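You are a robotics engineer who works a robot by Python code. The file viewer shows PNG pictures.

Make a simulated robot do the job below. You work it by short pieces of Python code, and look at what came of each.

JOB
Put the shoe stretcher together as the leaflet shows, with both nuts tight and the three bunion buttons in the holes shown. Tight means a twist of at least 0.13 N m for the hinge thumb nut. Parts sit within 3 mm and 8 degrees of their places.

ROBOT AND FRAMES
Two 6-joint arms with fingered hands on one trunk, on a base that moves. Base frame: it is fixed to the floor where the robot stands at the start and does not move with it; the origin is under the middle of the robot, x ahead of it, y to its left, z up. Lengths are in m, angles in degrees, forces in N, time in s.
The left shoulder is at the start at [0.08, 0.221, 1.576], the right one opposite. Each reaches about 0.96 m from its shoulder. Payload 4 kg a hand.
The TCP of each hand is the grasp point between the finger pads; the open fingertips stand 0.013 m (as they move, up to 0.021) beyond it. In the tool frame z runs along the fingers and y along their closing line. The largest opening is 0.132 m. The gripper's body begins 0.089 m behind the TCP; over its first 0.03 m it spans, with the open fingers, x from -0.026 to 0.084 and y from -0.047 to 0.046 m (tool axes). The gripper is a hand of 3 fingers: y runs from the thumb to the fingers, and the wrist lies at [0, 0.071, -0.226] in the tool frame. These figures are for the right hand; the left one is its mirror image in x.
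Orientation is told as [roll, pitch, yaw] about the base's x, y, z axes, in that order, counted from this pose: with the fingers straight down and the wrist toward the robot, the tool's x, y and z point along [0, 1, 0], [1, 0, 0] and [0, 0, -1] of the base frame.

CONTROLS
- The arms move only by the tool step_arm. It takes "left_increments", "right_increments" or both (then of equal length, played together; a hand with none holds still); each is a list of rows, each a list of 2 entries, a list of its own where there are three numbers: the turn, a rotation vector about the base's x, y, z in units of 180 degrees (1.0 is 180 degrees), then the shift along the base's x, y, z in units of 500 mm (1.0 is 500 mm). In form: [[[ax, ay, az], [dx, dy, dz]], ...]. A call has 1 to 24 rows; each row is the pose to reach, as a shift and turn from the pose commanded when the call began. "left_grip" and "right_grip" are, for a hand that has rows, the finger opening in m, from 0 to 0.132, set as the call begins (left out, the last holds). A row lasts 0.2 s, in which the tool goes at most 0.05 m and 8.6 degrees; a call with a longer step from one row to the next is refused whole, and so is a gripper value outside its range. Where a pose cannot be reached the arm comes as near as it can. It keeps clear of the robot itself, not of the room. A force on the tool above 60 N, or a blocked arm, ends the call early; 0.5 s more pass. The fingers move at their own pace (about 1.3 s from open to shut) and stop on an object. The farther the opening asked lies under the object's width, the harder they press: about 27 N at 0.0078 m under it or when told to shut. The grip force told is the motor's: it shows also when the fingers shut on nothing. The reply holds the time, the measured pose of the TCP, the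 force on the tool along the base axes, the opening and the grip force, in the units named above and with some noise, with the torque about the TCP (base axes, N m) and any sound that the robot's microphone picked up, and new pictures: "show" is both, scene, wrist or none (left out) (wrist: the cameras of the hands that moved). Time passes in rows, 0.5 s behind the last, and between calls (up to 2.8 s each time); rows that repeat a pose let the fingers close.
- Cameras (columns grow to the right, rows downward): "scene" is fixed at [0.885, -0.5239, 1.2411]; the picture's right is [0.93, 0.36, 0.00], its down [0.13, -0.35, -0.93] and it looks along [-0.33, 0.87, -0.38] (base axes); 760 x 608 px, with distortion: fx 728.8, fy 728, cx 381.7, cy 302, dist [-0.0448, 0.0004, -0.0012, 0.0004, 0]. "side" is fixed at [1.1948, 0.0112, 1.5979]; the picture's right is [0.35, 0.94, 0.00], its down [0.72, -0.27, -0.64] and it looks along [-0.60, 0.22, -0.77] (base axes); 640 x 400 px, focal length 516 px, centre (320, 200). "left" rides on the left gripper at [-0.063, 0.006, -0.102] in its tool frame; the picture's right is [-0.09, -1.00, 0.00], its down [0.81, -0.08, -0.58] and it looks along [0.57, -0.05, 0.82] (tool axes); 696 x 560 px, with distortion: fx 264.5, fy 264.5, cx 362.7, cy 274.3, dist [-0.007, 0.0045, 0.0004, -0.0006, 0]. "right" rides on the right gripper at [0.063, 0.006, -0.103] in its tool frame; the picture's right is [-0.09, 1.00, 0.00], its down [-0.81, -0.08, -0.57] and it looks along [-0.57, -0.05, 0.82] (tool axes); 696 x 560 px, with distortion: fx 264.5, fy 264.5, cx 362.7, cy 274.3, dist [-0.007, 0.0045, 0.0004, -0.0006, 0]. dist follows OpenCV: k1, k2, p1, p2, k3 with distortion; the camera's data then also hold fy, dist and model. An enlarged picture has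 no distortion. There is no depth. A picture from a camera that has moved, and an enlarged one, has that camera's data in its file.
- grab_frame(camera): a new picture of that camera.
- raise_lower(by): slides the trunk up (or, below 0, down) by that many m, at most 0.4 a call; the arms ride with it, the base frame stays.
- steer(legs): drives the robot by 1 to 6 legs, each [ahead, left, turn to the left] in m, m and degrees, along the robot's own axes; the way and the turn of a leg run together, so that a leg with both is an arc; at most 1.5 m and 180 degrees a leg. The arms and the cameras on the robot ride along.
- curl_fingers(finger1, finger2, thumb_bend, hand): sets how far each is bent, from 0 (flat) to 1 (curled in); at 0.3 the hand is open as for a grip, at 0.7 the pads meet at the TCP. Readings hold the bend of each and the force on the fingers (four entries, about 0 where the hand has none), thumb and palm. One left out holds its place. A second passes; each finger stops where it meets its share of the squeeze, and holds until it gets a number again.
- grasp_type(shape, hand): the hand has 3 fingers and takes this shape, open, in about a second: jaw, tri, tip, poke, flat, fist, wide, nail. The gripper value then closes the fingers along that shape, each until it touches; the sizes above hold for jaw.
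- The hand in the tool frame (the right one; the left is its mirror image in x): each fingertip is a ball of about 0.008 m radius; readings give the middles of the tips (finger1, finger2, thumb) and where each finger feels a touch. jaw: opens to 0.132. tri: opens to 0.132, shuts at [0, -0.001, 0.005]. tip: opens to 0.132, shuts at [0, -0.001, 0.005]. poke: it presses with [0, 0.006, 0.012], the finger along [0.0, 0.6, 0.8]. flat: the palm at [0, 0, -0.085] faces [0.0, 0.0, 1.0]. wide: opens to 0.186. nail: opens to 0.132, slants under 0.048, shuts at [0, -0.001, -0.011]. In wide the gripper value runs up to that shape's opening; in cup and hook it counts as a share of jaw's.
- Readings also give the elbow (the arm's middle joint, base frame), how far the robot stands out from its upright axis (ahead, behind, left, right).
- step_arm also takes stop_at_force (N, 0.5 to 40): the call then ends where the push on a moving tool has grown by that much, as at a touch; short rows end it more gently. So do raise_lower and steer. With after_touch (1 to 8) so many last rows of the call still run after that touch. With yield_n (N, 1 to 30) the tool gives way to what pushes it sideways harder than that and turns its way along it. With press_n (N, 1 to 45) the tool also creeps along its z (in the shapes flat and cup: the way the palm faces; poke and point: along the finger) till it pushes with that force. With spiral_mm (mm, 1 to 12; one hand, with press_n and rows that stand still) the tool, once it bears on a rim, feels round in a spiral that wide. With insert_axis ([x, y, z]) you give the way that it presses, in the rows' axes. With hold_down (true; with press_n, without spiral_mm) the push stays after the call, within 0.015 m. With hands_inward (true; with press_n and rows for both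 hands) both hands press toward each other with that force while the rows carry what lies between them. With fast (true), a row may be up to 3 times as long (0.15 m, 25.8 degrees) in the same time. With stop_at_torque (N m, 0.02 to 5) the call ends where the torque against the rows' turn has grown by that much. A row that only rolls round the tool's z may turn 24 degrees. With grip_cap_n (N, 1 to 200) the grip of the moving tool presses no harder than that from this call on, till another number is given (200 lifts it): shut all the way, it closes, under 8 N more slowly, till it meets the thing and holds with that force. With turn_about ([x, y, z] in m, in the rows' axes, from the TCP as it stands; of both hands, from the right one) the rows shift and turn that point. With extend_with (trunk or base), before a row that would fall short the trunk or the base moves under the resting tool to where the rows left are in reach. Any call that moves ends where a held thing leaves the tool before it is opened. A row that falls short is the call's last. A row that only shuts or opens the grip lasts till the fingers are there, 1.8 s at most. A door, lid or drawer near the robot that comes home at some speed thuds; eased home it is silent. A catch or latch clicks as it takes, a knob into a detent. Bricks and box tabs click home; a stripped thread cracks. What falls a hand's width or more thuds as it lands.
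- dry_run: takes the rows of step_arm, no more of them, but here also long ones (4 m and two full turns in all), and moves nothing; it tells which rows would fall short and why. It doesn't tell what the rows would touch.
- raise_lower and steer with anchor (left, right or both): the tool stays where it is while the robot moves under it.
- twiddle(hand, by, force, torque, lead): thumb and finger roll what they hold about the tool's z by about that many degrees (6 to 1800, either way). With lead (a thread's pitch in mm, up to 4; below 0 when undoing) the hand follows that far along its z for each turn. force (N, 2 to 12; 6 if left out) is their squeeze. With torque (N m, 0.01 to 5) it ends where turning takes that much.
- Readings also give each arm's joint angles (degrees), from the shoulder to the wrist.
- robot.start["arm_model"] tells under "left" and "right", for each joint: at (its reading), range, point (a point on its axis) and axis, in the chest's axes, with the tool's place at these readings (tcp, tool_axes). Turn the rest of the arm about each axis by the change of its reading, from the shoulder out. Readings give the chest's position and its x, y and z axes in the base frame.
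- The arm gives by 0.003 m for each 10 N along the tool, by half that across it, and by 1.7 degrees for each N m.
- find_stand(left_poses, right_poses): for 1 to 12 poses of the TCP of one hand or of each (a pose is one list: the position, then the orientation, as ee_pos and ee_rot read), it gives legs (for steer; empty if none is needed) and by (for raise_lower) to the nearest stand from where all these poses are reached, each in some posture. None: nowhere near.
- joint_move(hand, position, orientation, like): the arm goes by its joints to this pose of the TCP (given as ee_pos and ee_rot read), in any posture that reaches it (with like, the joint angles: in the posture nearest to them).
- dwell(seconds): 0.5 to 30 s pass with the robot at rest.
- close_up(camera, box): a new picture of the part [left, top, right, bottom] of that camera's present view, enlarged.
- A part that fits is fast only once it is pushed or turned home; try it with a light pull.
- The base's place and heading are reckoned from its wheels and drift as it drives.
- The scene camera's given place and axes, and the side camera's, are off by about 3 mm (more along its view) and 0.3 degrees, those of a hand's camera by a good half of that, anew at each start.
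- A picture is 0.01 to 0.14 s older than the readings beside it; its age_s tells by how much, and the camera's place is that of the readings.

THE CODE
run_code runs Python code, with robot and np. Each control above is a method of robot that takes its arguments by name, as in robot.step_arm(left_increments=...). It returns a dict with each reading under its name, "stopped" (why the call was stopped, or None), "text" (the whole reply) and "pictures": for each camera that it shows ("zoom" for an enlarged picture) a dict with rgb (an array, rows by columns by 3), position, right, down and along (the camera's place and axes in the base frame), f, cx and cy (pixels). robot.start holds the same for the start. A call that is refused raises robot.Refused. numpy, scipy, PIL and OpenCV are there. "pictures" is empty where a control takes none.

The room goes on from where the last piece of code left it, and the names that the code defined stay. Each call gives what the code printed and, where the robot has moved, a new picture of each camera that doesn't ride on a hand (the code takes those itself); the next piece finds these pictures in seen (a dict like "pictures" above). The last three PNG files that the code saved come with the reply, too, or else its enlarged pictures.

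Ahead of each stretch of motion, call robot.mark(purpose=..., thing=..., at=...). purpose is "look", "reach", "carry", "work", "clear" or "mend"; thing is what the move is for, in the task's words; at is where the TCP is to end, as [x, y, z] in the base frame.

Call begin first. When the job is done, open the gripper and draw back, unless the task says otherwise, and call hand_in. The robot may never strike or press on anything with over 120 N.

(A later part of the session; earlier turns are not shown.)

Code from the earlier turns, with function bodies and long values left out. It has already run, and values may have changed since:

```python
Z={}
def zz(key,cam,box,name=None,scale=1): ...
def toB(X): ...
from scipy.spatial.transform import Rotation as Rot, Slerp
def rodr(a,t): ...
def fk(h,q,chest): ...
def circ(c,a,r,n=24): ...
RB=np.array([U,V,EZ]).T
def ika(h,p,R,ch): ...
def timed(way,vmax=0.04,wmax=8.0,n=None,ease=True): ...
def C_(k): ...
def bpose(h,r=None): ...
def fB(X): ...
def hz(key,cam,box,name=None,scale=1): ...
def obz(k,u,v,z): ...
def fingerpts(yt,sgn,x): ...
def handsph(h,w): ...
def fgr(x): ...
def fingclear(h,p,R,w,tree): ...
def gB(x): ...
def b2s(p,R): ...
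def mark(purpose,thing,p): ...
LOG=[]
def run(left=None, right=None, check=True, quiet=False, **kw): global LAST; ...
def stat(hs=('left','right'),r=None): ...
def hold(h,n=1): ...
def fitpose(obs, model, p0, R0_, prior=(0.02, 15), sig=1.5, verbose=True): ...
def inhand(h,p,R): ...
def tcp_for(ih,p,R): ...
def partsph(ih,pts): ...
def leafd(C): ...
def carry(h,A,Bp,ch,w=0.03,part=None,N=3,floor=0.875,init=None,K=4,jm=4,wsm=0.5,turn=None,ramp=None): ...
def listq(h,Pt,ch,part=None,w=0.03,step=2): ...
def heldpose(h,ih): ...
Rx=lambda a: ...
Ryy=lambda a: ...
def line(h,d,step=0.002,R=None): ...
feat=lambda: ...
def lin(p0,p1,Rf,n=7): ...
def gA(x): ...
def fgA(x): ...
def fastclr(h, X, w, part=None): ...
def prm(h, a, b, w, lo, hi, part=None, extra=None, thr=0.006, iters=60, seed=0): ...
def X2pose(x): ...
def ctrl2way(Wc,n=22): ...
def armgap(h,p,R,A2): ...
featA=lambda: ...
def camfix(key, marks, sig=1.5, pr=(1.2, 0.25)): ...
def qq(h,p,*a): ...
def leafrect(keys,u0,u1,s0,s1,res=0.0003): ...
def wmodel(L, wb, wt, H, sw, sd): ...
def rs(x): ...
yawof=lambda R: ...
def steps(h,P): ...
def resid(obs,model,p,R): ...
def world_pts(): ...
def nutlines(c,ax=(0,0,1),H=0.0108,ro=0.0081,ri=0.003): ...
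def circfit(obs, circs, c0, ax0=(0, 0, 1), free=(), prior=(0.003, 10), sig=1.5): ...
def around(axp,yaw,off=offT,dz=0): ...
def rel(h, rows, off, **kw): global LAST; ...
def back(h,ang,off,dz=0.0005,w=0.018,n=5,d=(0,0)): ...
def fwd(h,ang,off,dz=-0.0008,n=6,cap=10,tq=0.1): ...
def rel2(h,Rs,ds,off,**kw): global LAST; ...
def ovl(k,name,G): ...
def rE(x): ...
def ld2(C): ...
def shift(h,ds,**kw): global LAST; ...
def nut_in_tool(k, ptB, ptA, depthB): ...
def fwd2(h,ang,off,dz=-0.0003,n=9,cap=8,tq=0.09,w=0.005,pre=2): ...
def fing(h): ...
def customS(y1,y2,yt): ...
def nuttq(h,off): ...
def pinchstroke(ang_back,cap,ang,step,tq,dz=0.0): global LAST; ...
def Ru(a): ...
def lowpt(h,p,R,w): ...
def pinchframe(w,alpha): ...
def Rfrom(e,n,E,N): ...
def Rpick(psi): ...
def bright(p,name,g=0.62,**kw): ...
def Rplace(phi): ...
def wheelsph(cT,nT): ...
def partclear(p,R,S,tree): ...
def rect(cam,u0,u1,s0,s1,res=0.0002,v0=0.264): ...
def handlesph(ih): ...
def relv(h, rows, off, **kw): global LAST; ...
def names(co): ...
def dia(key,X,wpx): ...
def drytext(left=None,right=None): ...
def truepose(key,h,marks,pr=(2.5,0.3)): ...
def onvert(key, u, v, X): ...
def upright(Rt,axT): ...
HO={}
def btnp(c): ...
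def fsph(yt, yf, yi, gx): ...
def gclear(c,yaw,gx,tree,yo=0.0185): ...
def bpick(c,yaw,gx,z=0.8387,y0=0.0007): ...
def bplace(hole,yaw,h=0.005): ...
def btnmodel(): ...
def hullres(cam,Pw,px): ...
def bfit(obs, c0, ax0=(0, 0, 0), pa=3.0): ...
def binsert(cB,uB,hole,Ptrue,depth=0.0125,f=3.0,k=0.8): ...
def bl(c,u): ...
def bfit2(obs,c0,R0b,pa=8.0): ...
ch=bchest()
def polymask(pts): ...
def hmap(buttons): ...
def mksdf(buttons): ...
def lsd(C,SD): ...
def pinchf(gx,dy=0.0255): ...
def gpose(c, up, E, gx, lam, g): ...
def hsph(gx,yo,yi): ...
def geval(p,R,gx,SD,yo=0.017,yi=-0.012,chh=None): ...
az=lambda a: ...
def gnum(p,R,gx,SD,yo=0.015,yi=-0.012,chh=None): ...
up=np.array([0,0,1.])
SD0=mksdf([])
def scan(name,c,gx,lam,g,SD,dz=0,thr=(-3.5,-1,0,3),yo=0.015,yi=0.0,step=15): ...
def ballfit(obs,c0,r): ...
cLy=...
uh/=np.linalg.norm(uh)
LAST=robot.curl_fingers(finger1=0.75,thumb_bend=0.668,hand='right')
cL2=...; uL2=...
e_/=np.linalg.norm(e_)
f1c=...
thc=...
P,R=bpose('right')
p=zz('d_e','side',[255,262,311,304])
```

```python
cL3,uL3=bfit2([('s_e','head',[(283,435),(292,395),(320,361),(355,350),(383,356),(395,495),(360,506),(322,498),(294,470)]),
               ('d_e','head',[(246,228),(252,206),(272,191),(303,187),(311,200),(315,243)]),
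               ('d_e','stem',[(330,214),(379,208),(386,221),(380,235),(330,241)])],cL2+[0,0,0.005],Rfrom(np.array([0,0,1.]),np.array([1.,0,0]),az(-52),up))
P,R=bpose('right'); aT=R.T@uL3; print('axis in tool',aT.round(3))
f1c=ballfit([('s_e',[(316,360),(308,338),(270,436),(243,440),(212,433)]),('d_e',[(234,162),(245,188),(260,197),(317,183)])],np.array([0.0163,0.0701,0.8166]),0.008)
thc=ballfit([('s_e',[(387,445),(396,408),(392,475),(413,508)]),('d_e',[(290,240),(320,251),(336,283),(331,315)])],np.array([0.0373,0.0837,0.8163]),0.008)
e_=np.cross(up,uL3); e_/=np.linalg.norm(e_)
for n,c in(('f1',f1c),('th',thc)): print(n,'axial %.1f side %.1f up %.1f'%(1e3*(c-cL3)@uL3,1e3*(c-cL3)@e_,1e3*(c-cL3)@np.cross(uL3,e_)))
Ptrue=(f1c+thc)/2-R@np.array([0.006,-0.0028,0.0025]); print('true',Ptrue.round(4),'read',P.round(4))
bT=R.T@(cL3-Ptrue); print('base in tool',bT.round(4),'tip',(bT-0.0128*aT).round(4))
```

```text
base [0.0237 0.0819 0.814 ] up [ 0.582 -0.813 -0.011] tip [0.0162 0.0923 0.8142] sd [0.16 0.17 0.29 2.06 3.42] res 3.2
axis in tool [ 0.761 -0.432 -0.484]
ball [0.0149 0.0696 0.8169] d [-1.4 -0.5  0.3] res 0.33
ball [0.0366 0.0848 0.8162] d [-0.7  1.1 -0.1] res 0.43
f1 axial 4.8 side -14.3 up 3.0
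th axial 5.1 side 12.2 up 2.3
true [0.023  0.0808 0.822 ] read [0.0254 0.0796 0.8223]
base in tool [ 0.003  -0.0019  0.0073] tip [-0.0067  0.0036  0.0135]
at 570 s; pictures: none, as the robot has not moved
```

```python
def hs3(y2):
    F1=np.array(fingerpts(0.0105,1,0.012)); F1[10:,2]-=np.linspace(0,1,5)*0.003
    TH=np.array(fingerpts(0.0160,-1,0)); TH[10:,2]-=np.linspace(0,1,5)*0.0017
    F2=np.array(fingerpts(y2,1,-0.012))
    if y2<0.008: F2[10:,2]-=np.linspace(0,1,5)*0.7*(0.008-y2)
    for F in(F1,F2): F[13,3]=0.0085;F[14,3]=0.008;F[12,3]=0.009
    TH[13,3]=0.009;TH[14,3]=0.0085
    nl=[[s*0.004,-0.017,0.0125,0.0012] for s in(-1,1)]+[[0.012+s*0.004,0.008,0.011,0.0012] for s in(-1,1)]
    n2=[[-0.012+s*0.004,y2,0.0138-(0.7*(0.008-y2) if y2<0.008 else 0),0.0012] for s in(-1,1)]
    return np.vstack([F1,TH,nl]),np.vstack([F2,n2]),handsph('right',0.01)[45:]
zh=np.array([0,0,-1.]); zh=zh-aT*(aT@zh); zh/=np.linalg.norm(zh)     # tool direction that lies level and points to the hand's body
def ppose(hole,A,g,tl=0,tr=0):
    # A: azimuth toward which the hand's body lies; tl: the button's top tipped away from the hand (raises the hand), tr: about A
    R=Rfrom(aT,zh,up,az(A)); R=rodr(np.cross(az(A),up),np.radians(tl))@rodr(az(A),np.radians(tr))@R
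    return hole+g*(R@aT)-R@bT,R
def pclr(p,R,y2,SD=SD0): return [round(1e3*float((lsd(p+S[:,:3]@R.T,SD)-S[:,3]).min()),1) for S in hs3(y2)]
for nm in('A2','B1','B3'):
    print(nm)
    for A in range(0,360,15):
        p,R=ppose(HO[nm],A,0.008); qs=[(dz,ika('right',p,R,(ch[0]-[0,0,dz],ch[1]))) for dz in(0,0.1,0.2)]
        qs=[(dz,q) for dz,q in qs if q is not None and abs(q[4])<114 and abs(q[5])<170]
        if not qs: continue
        c=[pclr(p,R,y2) for y2 in(0.0,0.016,0.026,0.036,0.046,0.06,0.074)]
        print('  ',A,'grip',c[0][0],'body',c[0][2],'idle',[x[1] for x in c],qs[0][0],qs[0][1].round().astype(int).tolist())
```

```text
A2
   120 grip -6.4 body 15.0 idle [-21.3, -20.9, -23.9, -27.0, -30.0, -32.5, -31.6] 0.1 [-33, 22, 37, -68, -114, -103]
   135 grip -9.3 body 2.9 idle [-15.0, -20.9, -23.9, -25.4, -25.5, -26.6, -27.1] 0.1 [-39, 13, 52, -75, -107, -111]
   150 grip -3.6 body 4.2 idle [-15.0, -20.9, -20.3, -17.9, -16.8, -14.0, -13.4] 0.1 [-44, 4, 64, -80, -99, -116]
   165 grip 1.3 body 7.1 idle [-15.0, -18.7, -15.0, -7.3, -3.1, -6.8, -6.7] 0 [-49, 10, 33, -85, -87, -93]
   180 grip -0.4 body 13.0 idle [-15.0, -18.1, -10.6, -1.9, -0.7, -5.8, 3.4] 0 [-52, -2, 48, -93, -79, -97]
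   195 grip -0.3 body 22.4 idle [-13.7, -15.3, -6.3, 1.5, -0.7, -2.2, 10.0] 0 [-52, -11, 57, -103, -69, -95]
   210 grip 1.1 body 24.0 idle [-11.8, -13.1, -4.4, 3.6, -0.7, -1.3, 10.5] 0 [-46, -18, 63, -122, -56, -87]
   225 grip 3.4 body 24.0 idle [-10.0, -11.8, -3.9, 3.6, -0.7, -3.7, 6.7] 0 [-24, -23, 65, -170, -43, -57]
   240 grip 3.9 body 24.0 idle [-9.2, -10.6, -3.3, 3.6, -0.7, -6.8, -1.6] 0 [16, -23, 65, 120, -59, -14]
   255 grip 3.5 body 24.0 idle [-9.2, -10.9, -4.6, 1.2, -0.7, -6.8, -12.3] 0 [37, -18, 62, 91, -82, -5]
   270 grip 2.8 body 24.0 idle [-9.2, -12.6, -8.6, -3.5, -0.7, -6.8, -12.3] 0 [42, -10, 57, 76, -96, -5]
   285 grip 0.8 body 24.0 idle [-9.2, -13.0, -13.3, -9.5, -5.4, -6.8, -12.3] 0 [42, -1, 47, 66, -106, -8]
   300 grip -0.7 body 24.0 idle [-8.8, -15.7, -17.0, -16.5, -14.2, -9.0, -12.3] 0 [38, 11, 32, 55, -111, -16]
B1
   135 grip -10.0 body 24.0 idle [-12.5, -18.7, -22.6, -26.5, -29.3, -32.9, -37.0] 0.1 [-41, 29, 26, -71, -106, -101]
   150 grip -17.8 body 24.0 idle [-15.0, -20.8, -23.9, -28.4, -31.9, -37.8, -37.6] 0.1 [-45, 15, 49, -79, -99, -112]
   165 grip -10.7 body 21.6 idle [-19.7, -22.8, -24.4, -27.6, -32.4, -37.2, -32.5] 0.1 [-49, 5, 62, -84, -90, -117]
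   180 grip -14.8 body 21.4 idle [-19.8, -20.8, -24.1, -28.7, -32.6, -32.9, -22.6] 0 [-52, 11, 32, -94, -79, -93]
   195 grip -10.7 body 16.8 idle [-16.6, -23.2, -26.4, -29.2, -32.0, -30.7, -20.9] 0 [-52, -2, 48, -104, -68, -95]
   210 grip -10.7 body 13.0 idle [-17.3, -24.5, -25.0, -28.1, -31.8, -31.4, -20.3] 0 [-48, -10, 57, -120, -55, -89]
   225 grip -10.7 body 16.6 idle [-18.4, -22.4, -24.6, -27.9, -31.9, -33.0, -21.9] 0 [-35, -17, 62, -153, -42, -68]
   240 grip -10.7 body 24.0 idle [-19.0, -21.4, -23.9, -27.6, -31.7, -36.0, -25.9] 0 [-10, -19, 63, 148, -45, -28]
   255 grip -6.3 body 24.0 idle [-18.3, -21.9, -23.9, -27.4, -31.7, -37.8, -31.6] 0 [13, -16, 61, 108, -65, -7]
   270 grip -0.7 body 24.0 idle [-16.2, -20.8, -23.9, -27.3, -31.2, -37.3, -34.0] 0 [25, -9, 56, 88, -84, -3]
   285 grip -0.7 body 24.0 idle [-15.0, -20.8, -23.9, -27.0, -30.5, -33.9, -31.5] 0 [28, 0, 46, 76, -97, -5]
   300 grip -0.7 body 24.0 idle [-15.0, -20.8, -23.9, -27.0, -26.6, -23.9, -23.8] 0 [27, 13, 28, 64, -104, -13]
B3
   135 grip -6.7 body 24.0 idle [-14.9, -20.8, -23.8, -27.3, -31.7, -38.4, -43.9] 0.1 [-35, 22, 37, -76, -103, -107]
   150 grip -10.6 body 13.8 idle [-14.9, -20.8, -23.8, -27.3, -31.8, -37.2, -38.8] 0.1 [-39, 10, 55, -82, -94, -115]
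   165 grip -8.6 body 0.6 idle [-14.9, -20.9, -25.0, -27.3, -31.6, -34.3, -30.7] 0.1 [-42, 1, 67, -87, -84, -118]
   180 grip -1.3 body 1.7 idle [-19.1, -20.9, -23.8, -27.3, -31.1, -24.6, -21.1] 0 [-44, 5, 40, -99, -73, -95]
   195 grip -0.6 body 0.5 idle [-14.9, -20.8, -23.8, -27.3, -29.1, -17.0, -12.2] 0 [-42, -6, 52, -111, -61, -93]
   210 grip -0.6 body 1.1 idle [-14.9, -20.8, -23.8, -27.3, -24.3, -12.0, -12.2] 0 [-34, -13, 59, -134, -48, -81]
   225 grip -0.6 body 20.1 idle [-14.9, -20.8, -23.8, -26.8, -20.9, -8.7, -12.2] 0 [-15, -18, 62, 177, -40, -48]
   240 grip -0.6 body 24.0 idle [-14.9, -20.8, -23.5, -26.7, -18.2, -6.9, -12.2] 0 [10, -17, 62, 125, -54, -14]
   255 grip -0.6 body 24.0 idle [-14.9, -20.8, -23.0, -25.9, -17.5, -7.0, -12.2] 0 [27, -12, 58, 97, -75, -4]
   270 grip -0.6 body 24.0 idle [-14.9, -20.7, -22.7, -24.6, -16.8, -6.7, -6.0] 0 [34, -4, 51, 82, -90, -3]
   285 grip -0.6 body 24.0 idle [-14.9, -20.7, -22.6, -17.4, -10.4, -6.7, -0.6] 0 [35, 7, 38, 70, -101, -8]
at 570 s; pictures: none, as the robot has not moved
```

```python
print([ (j.get('name'),j['range']) for j in robot.start['arm_model']['right']['joints']] if 'joints' in robot.start['arm_model']['right'] else robot.start['arm_model']['right'].keys())
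camS=toB(C_('s_e')['position']); camD=toB(C_('d_e')['position']); print(camS.round(3),camD.round(3))
def vis(X,p,R,y2):
    S=np.vstack(hs3(y2)); C=p+S[:,:3]@R.T; out=[]
    for c in(camS,camD):
        d=(c-X)/np.linalg.norm(c-X); t=np.maximum((C-X)@d,0); out.append(round(1e3*float((np.linalg.norm(C-X-t[:,None]*d,axis=1)-S[:,3]).min()),1))
    return out
for A in(205,210,215,220,225,230):
  for g in(0.008,0.006):
    p,R=ppose(HO['A2'],A,g); q=ika('right',p,R,ch)
    print(A,g,[pclr(p,R,y2) for y2 in(0.034,0.038)],q.round(),'vis tip',vis(HO['A2']+[0,0,0.002],p+[0,0,0.0148-g],R,0.037))
```

```text
dict_keys(['at', 'range', 'point', 'axis', 'slides', 'tcp', 'tool_axes'])
[ 0.583 -0.249  1.241] [0.399 0.34  1.598]
205 0.008 [[0.7, 2.3, 24.0], [0.7, 2.7, 24.0]] [ -50.  -16.   61. -114.  -60.  -91.] vis tip [4.3, 6.0]
205 0.006 [[-0.8, 2.2, 24.0], [-0.8, 0.7, 24.0]] [ -50.  -16.   60. -114.  -61.  -90.] vis tip [4.3, 6.0]
210 0.008 [[1.1, 2.6, 24.0], [1.1, 2.7, 24.0]] [ -46.  -18.   63. -122.  -56.  -87.] vis tip [3.4, 6.8]
210 0.006 [[-0.2, 2.4, 24.0], [-0.2, 0.7, 24.0]] [ -46.  -18.   62. -122.  -56.  -86.] vis tip [3.4, 6.8]
215 0.008 [[1.6, 2.7, 24.0], [1.6, 2.7, 24.0]] [ -42.  -20.   64. -133.  -51.  -80.] vis tip [2.4, 7.5]
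215 0.006 [[0.4, 2.4, 24.0], [0.4, 0.7, 24.0]] [ -42.  -20.   63. -133.  -51.  -80.] vis tip [2.4, 7.5]
220 0.008 [[2.4, 2.8, 24.0], [2.4, 2.7, 24.0]] [ -34.  -22.   65. -148.  -46.  -71.] vis tip [1.6, 8.1]
220 0.006 [[1.2, 2.4, 24.0], [1.2, 0.7, 24.0]] [ -34.  -22.   64. -148.  -46.  -71.] vis tip [1.6, 8.1]
225 0.008 [[3.4, 3.2, 24.0], [3.4, 2.7, 24.0]] [ -24.  -23.   65. -170.  -43.  -57.] vis tip [0.8, 8.7]
225 0.006 [[2.1, 2.4, 24.0], [2.1, 0.7, 24.0]] [ -24.  -23.   65. -170.  -43.  -57.] vis tip [0.8, 8.7]
230 0.008 [[4.1, 3.2, 24.0], [4.1, 2.7, 24.0]] [-11. -24.  66. 164. -44. -39.] vis tip [0.4, 9.2]
230 0.006 [[2.2, 2.4, 24.0], [2.2, 0.7, 24.0]] [-11. -24.  65. 164. -44. -39.] vis tip [0.4, 9.2]
at 570 s; pictures: none, as the robot has not moved
```

```python
print(robot.start['arm_model']['right']['range'])
P,R=bpose('right'); pH,RH=ppose(HO['A2'],220,0.0128+0.008)
sl_=Slerp([0,1],Rot.from_matrix([R,RH])); print('turn',np.degrees((Rot.from_matrix(RH@R.T)).magnitude()).round())
q0=ika('right',P,R,ch); q1=ika('right',pH,RH,ch)
def Rq_(s): return fk('right',q0+(q1-q0)*s,ch)[1]
b0=P+R@bT; b1=pH+RH@bT
ctrl=[(b0,0),(b0+[0.002,-0.003,0.02],0.0),(b0+[0.006,-0.012,0.05],0.12),(np.array([0.045,0.04,0.892]),0.38),(np.array([0.068,-0.002,0.897]),0.68),(b1+[0,-0.003,0.032],0.92),(b1+[0,-0.0005,0.012],1.0),(b1,1.0)]
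way=[]
for b,s in ctrl:
    Rr=Rq_(s) if 0<s<1 else (R if s==0 else RH); way.append((b-Rr@bT,Rr))
Pt=timed(way,0.018,7.0); print(len(Pt))
Bsph=np.array([[*(bT+aT*a),r] for a,r in((0.004,0.009),(-0.005,0.003),(-0.011,0.003))])
for i,(p,Rr) in enumerate(Pt):
    print(i,(p+Rr@bT).round(3),pclr(p,Rr,0.037),round(1e3*float((lsd(p+Bsph[:,:3]@Rr.T,SD0)-Bsph[:,3]).min()),1),ika('right',p,Rr,ch).round())
print(drytext(right=Pt[:24]))
```

```text
[[-107.0, 107.0], [-66.0, 124.0], [0.0, 0.0], [2.0, 147.0], [-164.0, 164.0], [-115.0, 115.0], [-172.0, 172.0]]
turn 119.0
21
0 [0.027 0.08  0.822] [2.3, 24.0, 24.0] 7.9 [-19. -11.  82. -36. -42. -75.]
1 [0.028 0.077 0.836] [7.3, 31.5, 24.0] 14.8 [-19. -12.  85. -35. -44. -77.]
2 [0.03  0.073 0.852] [11.7, 35.0, 24.0] 24.9 [-22. -13.  89. -39. -48. -80.]
3 [0.032 0.069 0.864] [14.1, 33.9, 24.0] 31.2 [-24. -13.  92. -43. -52. -82.]
4 [0.034 0.064 0.872] [17.7, 29.5, 24.0] 36.6 [-27. -14.  93. -48. -54. -84.]
5 [0.037 0.058 0.88 ] [22.7, 24.9, 24.0] 39.9 [-29. -15.  95. -52. -55. -86.]
6 [0.04  0.051 0.887] [27.6, 20.0, 24.0] 42.5 [-32. -16.  95. -56. -56. -88.]
7 [0.043 0.044 0.891] [31.6, 16.7, 24.0] 42.8 [-34. -16.  95. -61. -57. -90.]
8 [0.046 0.037 0.893] [34.8, 15.2, 24.0] 42.4 [-36. -17.  95. -65. -57. -92.]
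9 [0.051 0.029 0.894] [36.6, 14.2, 24.0] 43.8 [-38. -18.  94. -70. -56. -93.]
10 [0.055 0.021 0.895] [39.6, 17.4, 24.0] 43.3 [-39. -20.  94. -75. -55. -94.]
11 [0.06  0.012 0.896] [44.1, 17.1, 24.0] 42.5 [-41. -21.  93. -80. -54. -94.]
12 [0.065 0.004 0.896] [47.0, 22.4, 24.0] 42.6 [-42. -23.  92. -85. -53. -95.]
13 [ 0.069 -0.003  0.897] [47.0, 26.5, 24.0] 42.8 [-43. -24.  91. -91. -52. -95.]
14 [ 0.073 -0.011  0.896] [47.0, 29.2, 24.0] 42.1 [-43. -25.  90. -97. -50. -94.]
15 [ 0.077 -0.018  0.894] [47.0, 26.4, 24.0] 41.4 [ -43.  -27.   88. -105.  -47.  -92.]
16 [ 0.08  -0.024  0.89 ] [47.0, 24.9, 24.0] 40.3 [ -42.  -28.   85. -114.  -45.  -89.]
17 [ 0.081 -0.026  0.885] [42.2, 22.0, 24.0] 37.4 [ -40.  -28.   82. -124.  -43.  -86.]
18 [ 0.082 -0.025  0.874] [30.9, 14.3, 24.0] 28.4 [ -37.  -27.   77. -137.  -42.  -79.]
19 [ 0.081 -0.023  0.86 ] [16.8, 6.9, 24.0] 14.5 [ -34.  -25.   72. -146.  -43.  -74.]
20 [ 0.081 -0.023  0.852] [9.4, 5.4, 24.0] 6.6 [ -34.  -24.   69. -147.  -44.  -73.]
OK
at 570 s; pictures: scene, side
```

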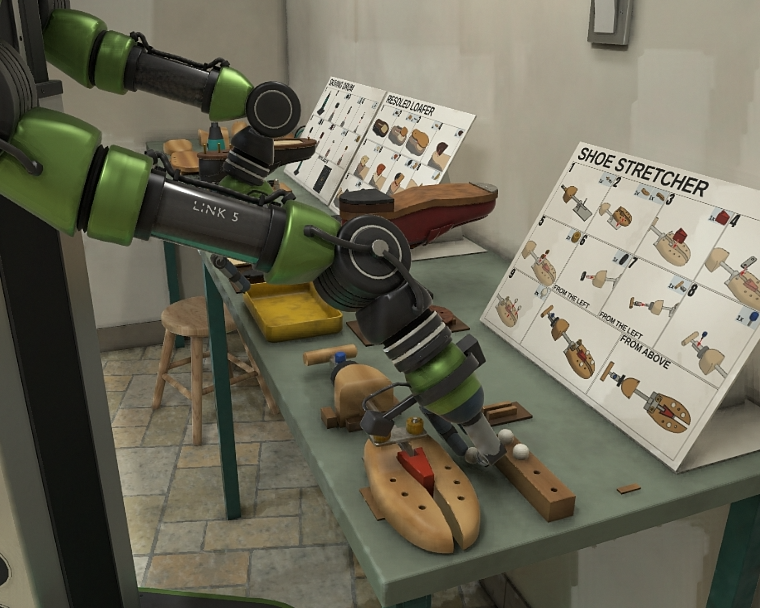

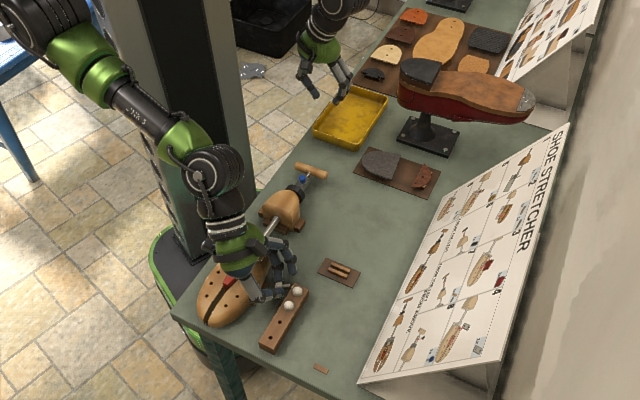

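```python
pH,RH=ppose(HO['A2'],220,0.0128+0.010); b1=pH+RH@bT
mark('carry','bunion button',pH)
LAST=robot.curl_fingers(finger2=0.52,hand='right'); LOG.append(LAST); fing('right')
ff=LAST['right_finger forces']
if min(ff[0],ff[4])>2.5:
    P,R=bpose('right'); b0=P+R@bT
    ctrl=[(b0,0),(b0+[0.002,-0.003,0.02],0.0),(b0+[0.006,-0.012,0.05],0.12),(np.array([0.045,0.04,0.892]),0.38),(np.array([0.068,-0.002,0.897]),0.68),(b1+[0,-0.003,0.030],0.92),(b1+[0,-0.0005,0.012],1.0),(b1,1.0)]
    way=[]
    for b,s in ctrl:
        Rr=Rq_(s) if 0<s<1 else (R if s==0 else RH); way.append((b-Rr@bT,Rr))
    Pt=timed(way,0.018,7.0,n=23)
    run(right=Pt); fing('right')
    p=zz('s_f','scene',[360,440,440,504]); bright(p,'a.png')
    p=zz('d_f','side',[185,255,255,305]); bright(p,'b.png')
    hz('r_f','right',[300,190,420,290]); bright(Z['r_f'],'c.png')
```

```text
['right_shape: fingers', 'right_finger forces: [3.5, 0.0, 0.1, 0.0, 3.4, 0.0]', 'right_fingertips: [[0.0114, 0.0079, 0.002], [-0.0122, 0.0367, 0.0048], [0.0009, -0.0167, 0.0045]]', 'right_touch: [[0.0103, 0.0018, 0.0041], -, [0.0041, -0.0105, 0.006]]']
t 575.2 stopped: stopped in row 21 (right hand): the held thing left the tool; the commanded pose is now the measured one
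  right [ 0.0745 -0.0298  0.8898] yaw -80.4 lean [-0.669 -0.46 ] F [-0.1 -0.4  0.5] M [ 0.   -0.03  0.01] w 0.0075 g 0.0 q [ -42.  -28.   84. -118.  -45.  -87.]
  > heard: thud
  > stopped in row 21 (right hand): the held thing left the tool; the commanded pose is now the measured one
['right_shape: fingers', 'right_finger forces: [0.0, 0.0, 0.0, 0.0, 0.0, 0.0]', 'right_fingertips: [[0.0114, 0.0033, 0.0003], [-0.0122, 0.0384, 0.0054], [0.0001, -0.0152, 0.0043]]']
at 576 s; pictures: scene, side, a.png, b.png, c.png
```

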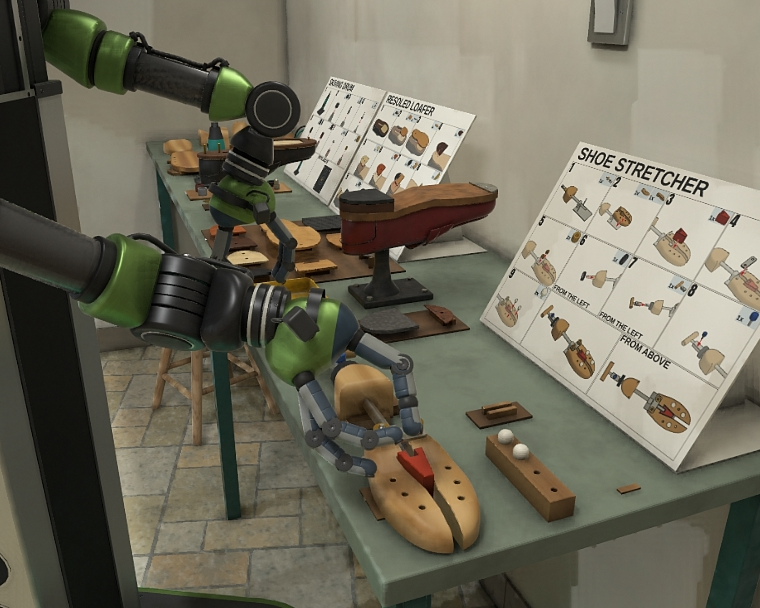

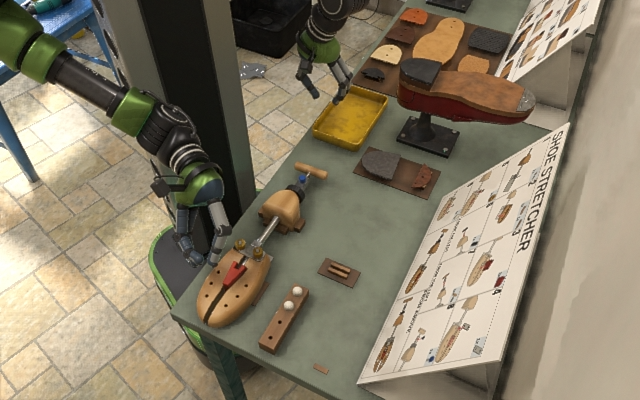

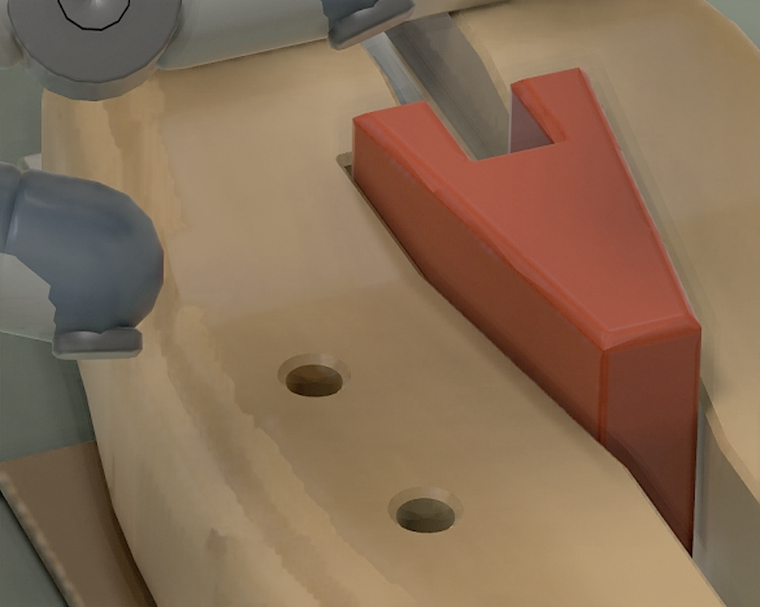

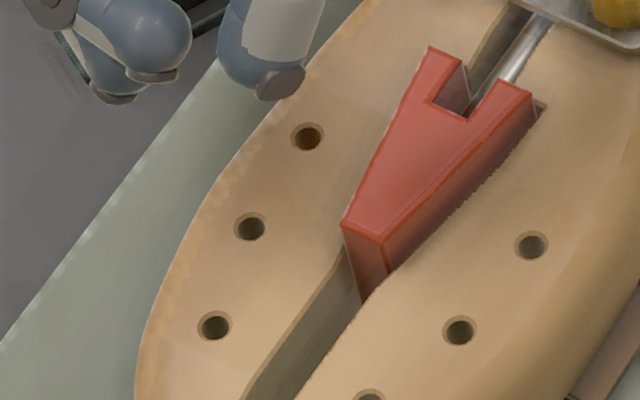

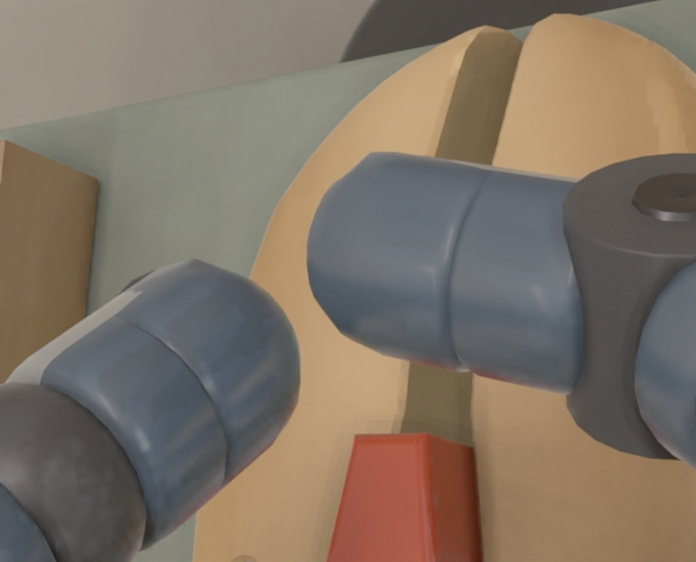

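```python
p=zz('s_g','scene',[320,410,420,490]); bright(p,'a.png')
p=zz('d_g','side',[190,200,302,280]); bright(p,'b.png')
g=robot.grab_frame(camera='right')['pictures']['right']; bright(g,'c.png')
```

```text
at 577 s; pictures: a.png, b.png, c.png
```

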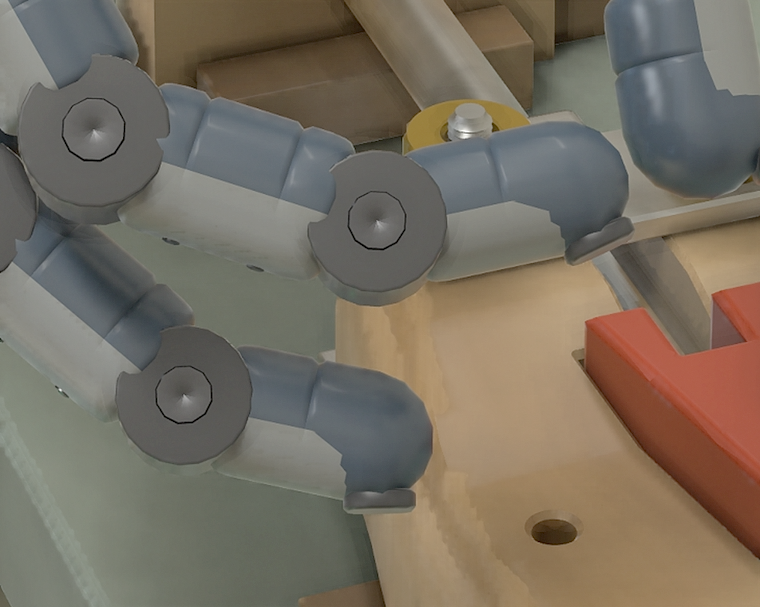

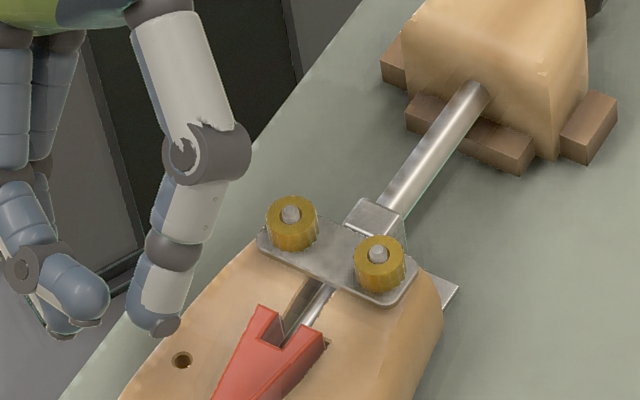

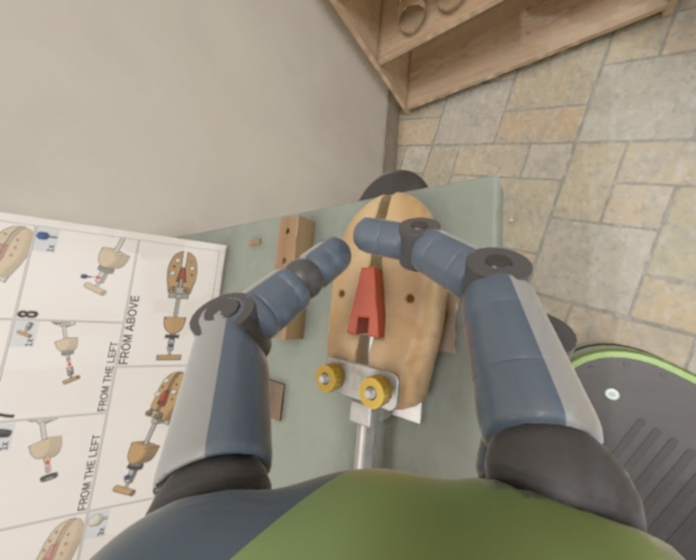

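```python
hz('r_h','right',[485,195,545,243]); bright(Z['r_h'],'a.png')
hz('r_i','right',[480,100,696,400]); bright(Z['r_i'],'b.png')
p=zz('d_i','side',[0,150,400,400]); bright(p,'c.png')
```

```text
at 577 s; pictures: a.png, b.png, c.png
```

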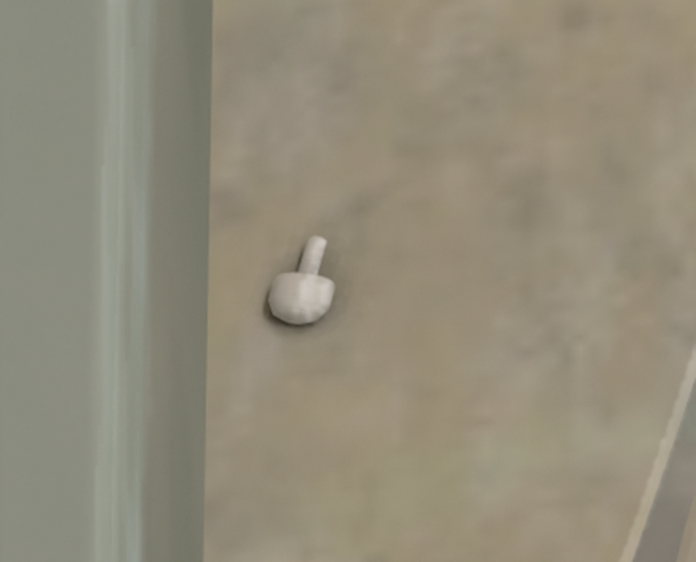

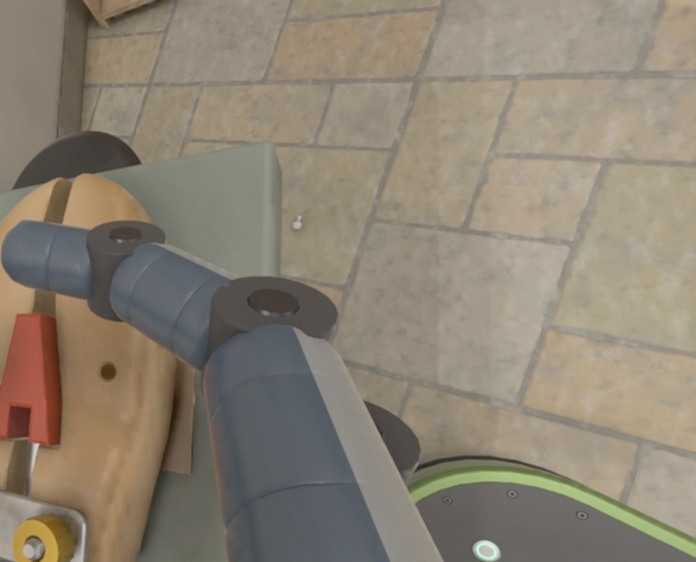

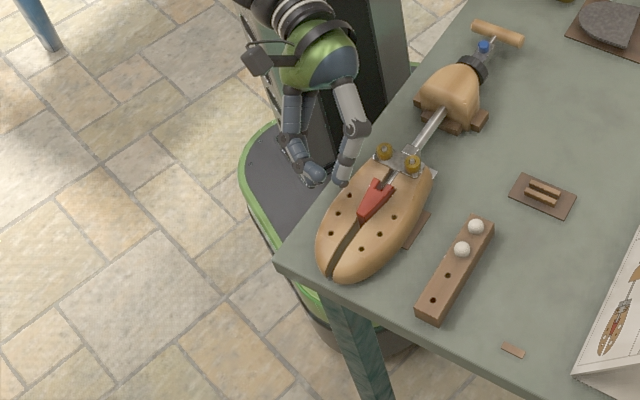

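```python
cF_=obz('r_h',301,293,0.008); tF_=obz('r_h',317,240,0.008); print('floor button',cF_.round(4),'tip',tF_.round(4),'world',fB(cF_).round(3))
for i,r in enumerate(LOG):
    if r['time']>478:
        p_,R_=bpose('right',r); T_=np.array(r['right_fingertips'])*1e3; tc=r.get('right_touch')
        print(i,r['time'],r['right_shape'],p_.round(3),'w',r['right_gripper_width'],'ff',[r['right_finger forces'][j] for j in(0,1,4)],'tips',T_.round(0).astype(int).tolist(),'touch',None if not tc else [None if t is None else (np.array(t)*1e3).round(0).astype(int).tolist() for t in tc])
```

```text
floor button [ 0.3779 -0.004   0.008 ] tip [ 0.3935 -0.008   0.008 ] world [ 0.927 -0.206  0.008]
147 479.2 tip [0.216 0.083 0.915] w 0.0234 ff [0.0, 0.0, 0.0] tips [[12, 19, 6], [-12, 19, 5], [-1, -21, 4]] touch None
148 480.2 tip [0.217 0.083 0.915] w 0.0234 ff [0.1, 0.1, 0.0] tips [[12, 19, 6], [-12, 19, 5], [-1, -21, 4]] touch None
149 480.9 tip [0.216 0.083 0.915] w 0.0234 ff [0.1, 0.0, 0.0] tips [[12, 19, 6], [-12, 19, 5], [-1, -21, 4]] touch None
150 483.3 tip [0.217 0.083 0.915] w 0.0234 ff [0.0, 0.0, 0.1] tips [[12, 19, 6], [-12, 19, 5], [-1, -21, 4]] touch None
151 487.6 tip [0.216 0.083 0.915] w 0.0234 ff [0.0, 0.0, 0.0] tips [[12, 19, 6], [-12, 19, 5], [-1, -21, 4]] touch None
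152 489.3 tip [0.217 0.083 0.915] w 0.0234 ff [0.0, 0.0, 0.0] tips [[12, 19, 6], [-12, 19, 5], [-1, -21, 4]] touch None
153 490.7 tip [0.217 0.083 0.915] w 0.0234 ff [0.0, 0.0, 0.0] tips [[12, 19, 6], [-12, 19, 5], [-1, -21, 4]] touch None
154 491.9 tip [0.216 0.083 0.915] w 0.0234 ff [0.1, 0.0, 0.0] tips [[12, 19, 6], [-12, 19, 5], [-1, -21, 4]] touch None
155 496.0 tip [0.216 0.083 0.915] w 0.0234 ff [0.1, 0.0, 0.0] tips [[12, 19, 6], [-12, 19, 5], [-1, -21, 4]] touch None
156 499.0 tip [0.217 0.083 0.915] w 0.0234 ff [0.1, 0.0, 0.0] tips [[12, 19, 6], [-12, 19, 5], [-1, -21, 4]] touch None
157 500.1 tip [0.217 0.083 0.915] w 0.0234 ff [0.1, 0.0, 0.0] tips [[12, 19, 6], [-12, 19, 5], [-1, -21, 4]] touch None
158 502.6 tip [0.216 0.083 0.915] w 0.0234 ff [0.0, 0.1, 0.0] tips [[12, 19, 6], [-12, 19, 5], [-1, -21, 4]] touch None
159 504.7 tip [0.125 0.117 0.856] w 0.0268 ff [0.0, 0.0, 0.0] tips [[12, 21, 5], [-11, 20, 5], [0, -23, 4]] touch None
160 506.8 tip [0.123 0.118 0.838] w 0.0191 ff [0.0, 0.0, 0.1] tips [[12, 17, 5], [-11, 17, 5], [0, -19, 4]] touch None
161 507.9 tip [0.125 0.116 0.839] w 0.0059 ff [0.0, 1.8, 1.8] tips [[11, 6, 5], [-12, 12, 5], [-1, -15, 5]] touch [None, [-8, 6, 6], [-3, -7, 4]]
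162 509.7 tip [0.123 0.117 0.869] w 0.0039 ff [0.0, 9.4, 10.3] tips [[11, -1, 2], [-12, 13, 6], [1, -10, 3]] touch [None, [-8, 8, 6], [-3, -4, 4]]
163 515.1 tip [-0.196  0.005  0.869] w 0.0042 ff [0.0, 9.9, 10.8] tips [[11, -1, 2], [-12, 12, 6], [1, -10, 3]] touch [None, [-8, 9, 5], [-2, -5, 4]]
164 518.0 tip [-0.193  0.004  0.847] w 0.0041 ff [0.0, 10.0, 11.2] tips [[11, -1, 2], [-12, 12, 6], [0, -12, 3]] touch [None, [-8, 8, 4], [-2, -5, 4]]
165 519.5 tip [-0.195  0.006  0.846] w 0.0041 ff [0.0, 10.6, 11.1] tips [[11, -1, 2], [-12, 12, 6], [0, -12, 3]] touch [None, [-8, 8, 5], [-2, -6, 4]]
166 521.8 tip [-0.19   0.004  0.878] w 0.0279 ff [0.0, 0.1, 0.0] tips [[12, 21, 5], [-12, 22, 5], [0, -23, 4]] touch None
167 524.6 tip [0.094 0.113 0.853] w 0.0277 ff [0.0, 0.0, 0.0] tips [[12, 21, 5], [-12, 20, 5], [0, -23, 4]] touch None
168 526.0 tip [0.094 0.114 0.84 ] w 0.0207 ff [0.0, 0.0, 0.1] tips [[11, 18, 5], [-12, 19, 4], [0, -18, 4]] touch None
169 527.5 tip [0.095 0.114 0.84 ] w 0.0051 ff [3.4, 0.0, 4.5] tips [[12, 13, 5], [-12, 5, 4], [0, -10, 4]] touch [[9, 8, 8], None, [2, -6, 7]]
170 528.7 tip [0.095 0.116 0.846] w 0.0029 ff [0.5, 0.1, 1.7] tips [[12, 10, 4], [-12, 5, 4], [1, -7, 2]] touch [[8, 7, 13], None, [5, -6, 10]]
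171 529.9 tip [0.094 0.115 0.862] w 0.0292 ff [0.0, 0.0, 0.0] tips [[13, 24, 4], [-12, 23, 6], [0, -24, 4]] touch None
172 530.8 nail [0.094 0.115 0.862] w 0.1302 ff [0.0, 0.0, 0.0] tips [[12, 72, 6], [-12, 72, 6], [0, -73, 6]] touch None
173 534.8 nail [0.094 0.116 0.853] w 0.0264 ff [0.0, 0.1, 0.0] tips [[12, 21, -10], [-12, 22, -11], [0, -23, -12]] touch None
174 535.8 nail [0.093 0.116 0.833] w 0.0264 ff [0.0, 0.1, 0.1] tips [[12, 21, -10], [-12, 22, -11], [0, -23, -12]] touch None
175 537.6 nail [0.094 0.116 0.823] w 0.0171 ff [0.0, 0.0, 1.0] tips [[12, 17, -12], [-12, 18, -10], [-1, -16, -12]] touch [None, None, [-1, -16, -2]]
176 538.6 nail [0.095 0.115 0.822] w 0.018 ff [0.0, 0.0, 0.1] tips [[12, 17, -12], [-12, 18, -10], [0, -18, -12]] touch None
177 540.4 nail [0.095 0.115 0.823] w 0.0052 ff [6.0, 0.0, 5.5] tips [[12, 12, -10], [-12, 4, -12], [0, -12, -13]] touch [[7, 7, -4], None, [2, -7, -9]]
178 541.6 nail [0.094 0.115 0.828] w 0.0048 ff [5.0, 0.0, 4.6] tips [[12, 12, -11], [-12, 4, -12], [0, -11, -12]] touch [[7, 7, -3], None, [3, -6, -8]]
179 542.6 nail [0.095 0.115 0.832] w 0.0042 ff [4.8, 0.1, 4.7] tips [[12, 12, -11], [-12, 4, -12], [0, -11, -12]] touch [[7, 7, -3], None, [4, -7, -7]]
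180 543.5 nail [0.095 0.115 0.836] w 0.0041 ff [5.1, 0.1, 5.4] tips [[12, 12, -11], [-12, 4, -13], [0, -11, -12]] touch [[7, 6, -5], None, [3, -6, -7]]
181 544.2 nail [0.094 0.115 0.844] w 0.0041 ff [5.2, 0.0, 5.5] tips [[12, 12, -11], [-12, 4, -13], [0, -11, -12]] touch [[8, 6, -4], None, [3, -6, -7]]
182 546.7 nail [0.063 0.041 0.848] w 0.0041 ff [5.0, 0.0, 5.4] tips [[12, 12, -11], [-12, 4, -13], [0, -11, -12]] touch [[8, 6, -4], None, [3, -7, -7]]
183 548.5 nail [0.06  0.037 0.845] w 0.0036 ff [4.6, 0.0, 5.5] tips [[11, 10, -12], [-12, 4, -13], [0, -14, -11]] touch [[6, 5, -5], None, [4, -10, -4]]
184 550.1 nail [0.058 0.038 0.844] w 0.0003 ff [0.1, 0.0, 0.0] tips [[12, 5, -11], [-12, 4, -10], [0, -7, -12]] touch None
185 554.2 nail [0.03  0.072 0.848] w 0.0209 ff [0.1, 0.1, 0.0] tips [[12, 18, -11], [-12, 18, -11], [0, -19, -11]] touch None
186 555.6 fingers [0.029 0.073 0.848] w 0.0078 ff [0.1, 0.1, 0.1] tips [[12, 10, -7], [-13, 12, -6], [0, -10, -5]] touch None
187 557.2 fingers [0.029 0.074 0.844] w 0.0174 ff [0.0, 0.0, 0.1] tips [[12, 11, 0], [-12, 21, 2], [0, -19, 4]] touch None
188 558.8 fingers [0.026 0.081 0.83 ] w 0.0232 ff [0.0, 0.0, 0.0] tips [[13, 18, 6], [-12, 26, 5], [0, -19, 4]] touch None
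189 560.5 fingers [0.025 0.08  0.819] w 0.025 ff [0.0, 0.0, 0.1] tips [[13, 18, 6], [-12, 26, 5], [0, -20, 4]] touch None
190 561.5 fingers [0.024 0.082 0.819] w 0.0232 ff [0.0, 0.0, 0.1] tips [[13, 18, 6], [-12, 26, 5], [0, -19, 4]] touch None
191 562.6 fingers [0.026 0.082 0.819] w 0.0078 ff [5.5, 0.0, 6.5] tips [[11, 14, 5], [-12, 26, 5], [0, -6, 0]] touch [[11, 9, 6], None, [5, -5, 8]]
192 564.0 fingers [0.026 0.082 0.819] w 0.0215 ff [0.0, 0.1, 0.1] tips [[12, 20, 5], [-12, 26, 5], [0, -15, 3]] touch None
193 565.5 fingers [0.025 0.08  0.819] w 0.0215 ff [2.4, 0.0, 0.1] tips [[12, 19, 5], [-12, 26, 5], [0, -16, 3]] touch [[16, 18, 15], None, None]
194 566.3 fingers [0.025 0.079 0.819] w 0.0231 ff [0.0, 0.0, 0.2] tips [[12, 21, 4], [-12, 26, 5], [0, -15, 4]] touch None
195 568.5 fingers [0.025 0.079 0.819] w 0.0136 ff [3.7, 0.0, 6.6] tips [[13, 8, 2], [-12, 26, 5], [0, -16, 4]] touch [[10, 3, 4], None, [5, -14, 10]]
196 569.7 fingers [0.025 0.08  0.822] w 0.0129 ff [4.2, 0.0, 4.1] tips [[12, 11, 1], [-12, 26, 5], [0, -16, 3]] touch [[10, 4, 5], None, [4, -11, 5]]
197 570.6 fingers [0.026 0.079 0.823] w 0.0118 ff [3.5, 0.0, 3.4] tips [[11, 8, 2], [-12, 37, 5], [1, -17, 4]] touch [[10, 2, 4], None, [4, -10, 6]]
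198 575.2 fingers [ 0.075 -0.03   0.89 ] w 0.0075 ff [0.0, 0.0, 0.0] tips [[11, 3, 0], [-12, 38, 5], [0, -15, 4]] touch None
at 577 s; pictures: none, as the robot has not moved
```

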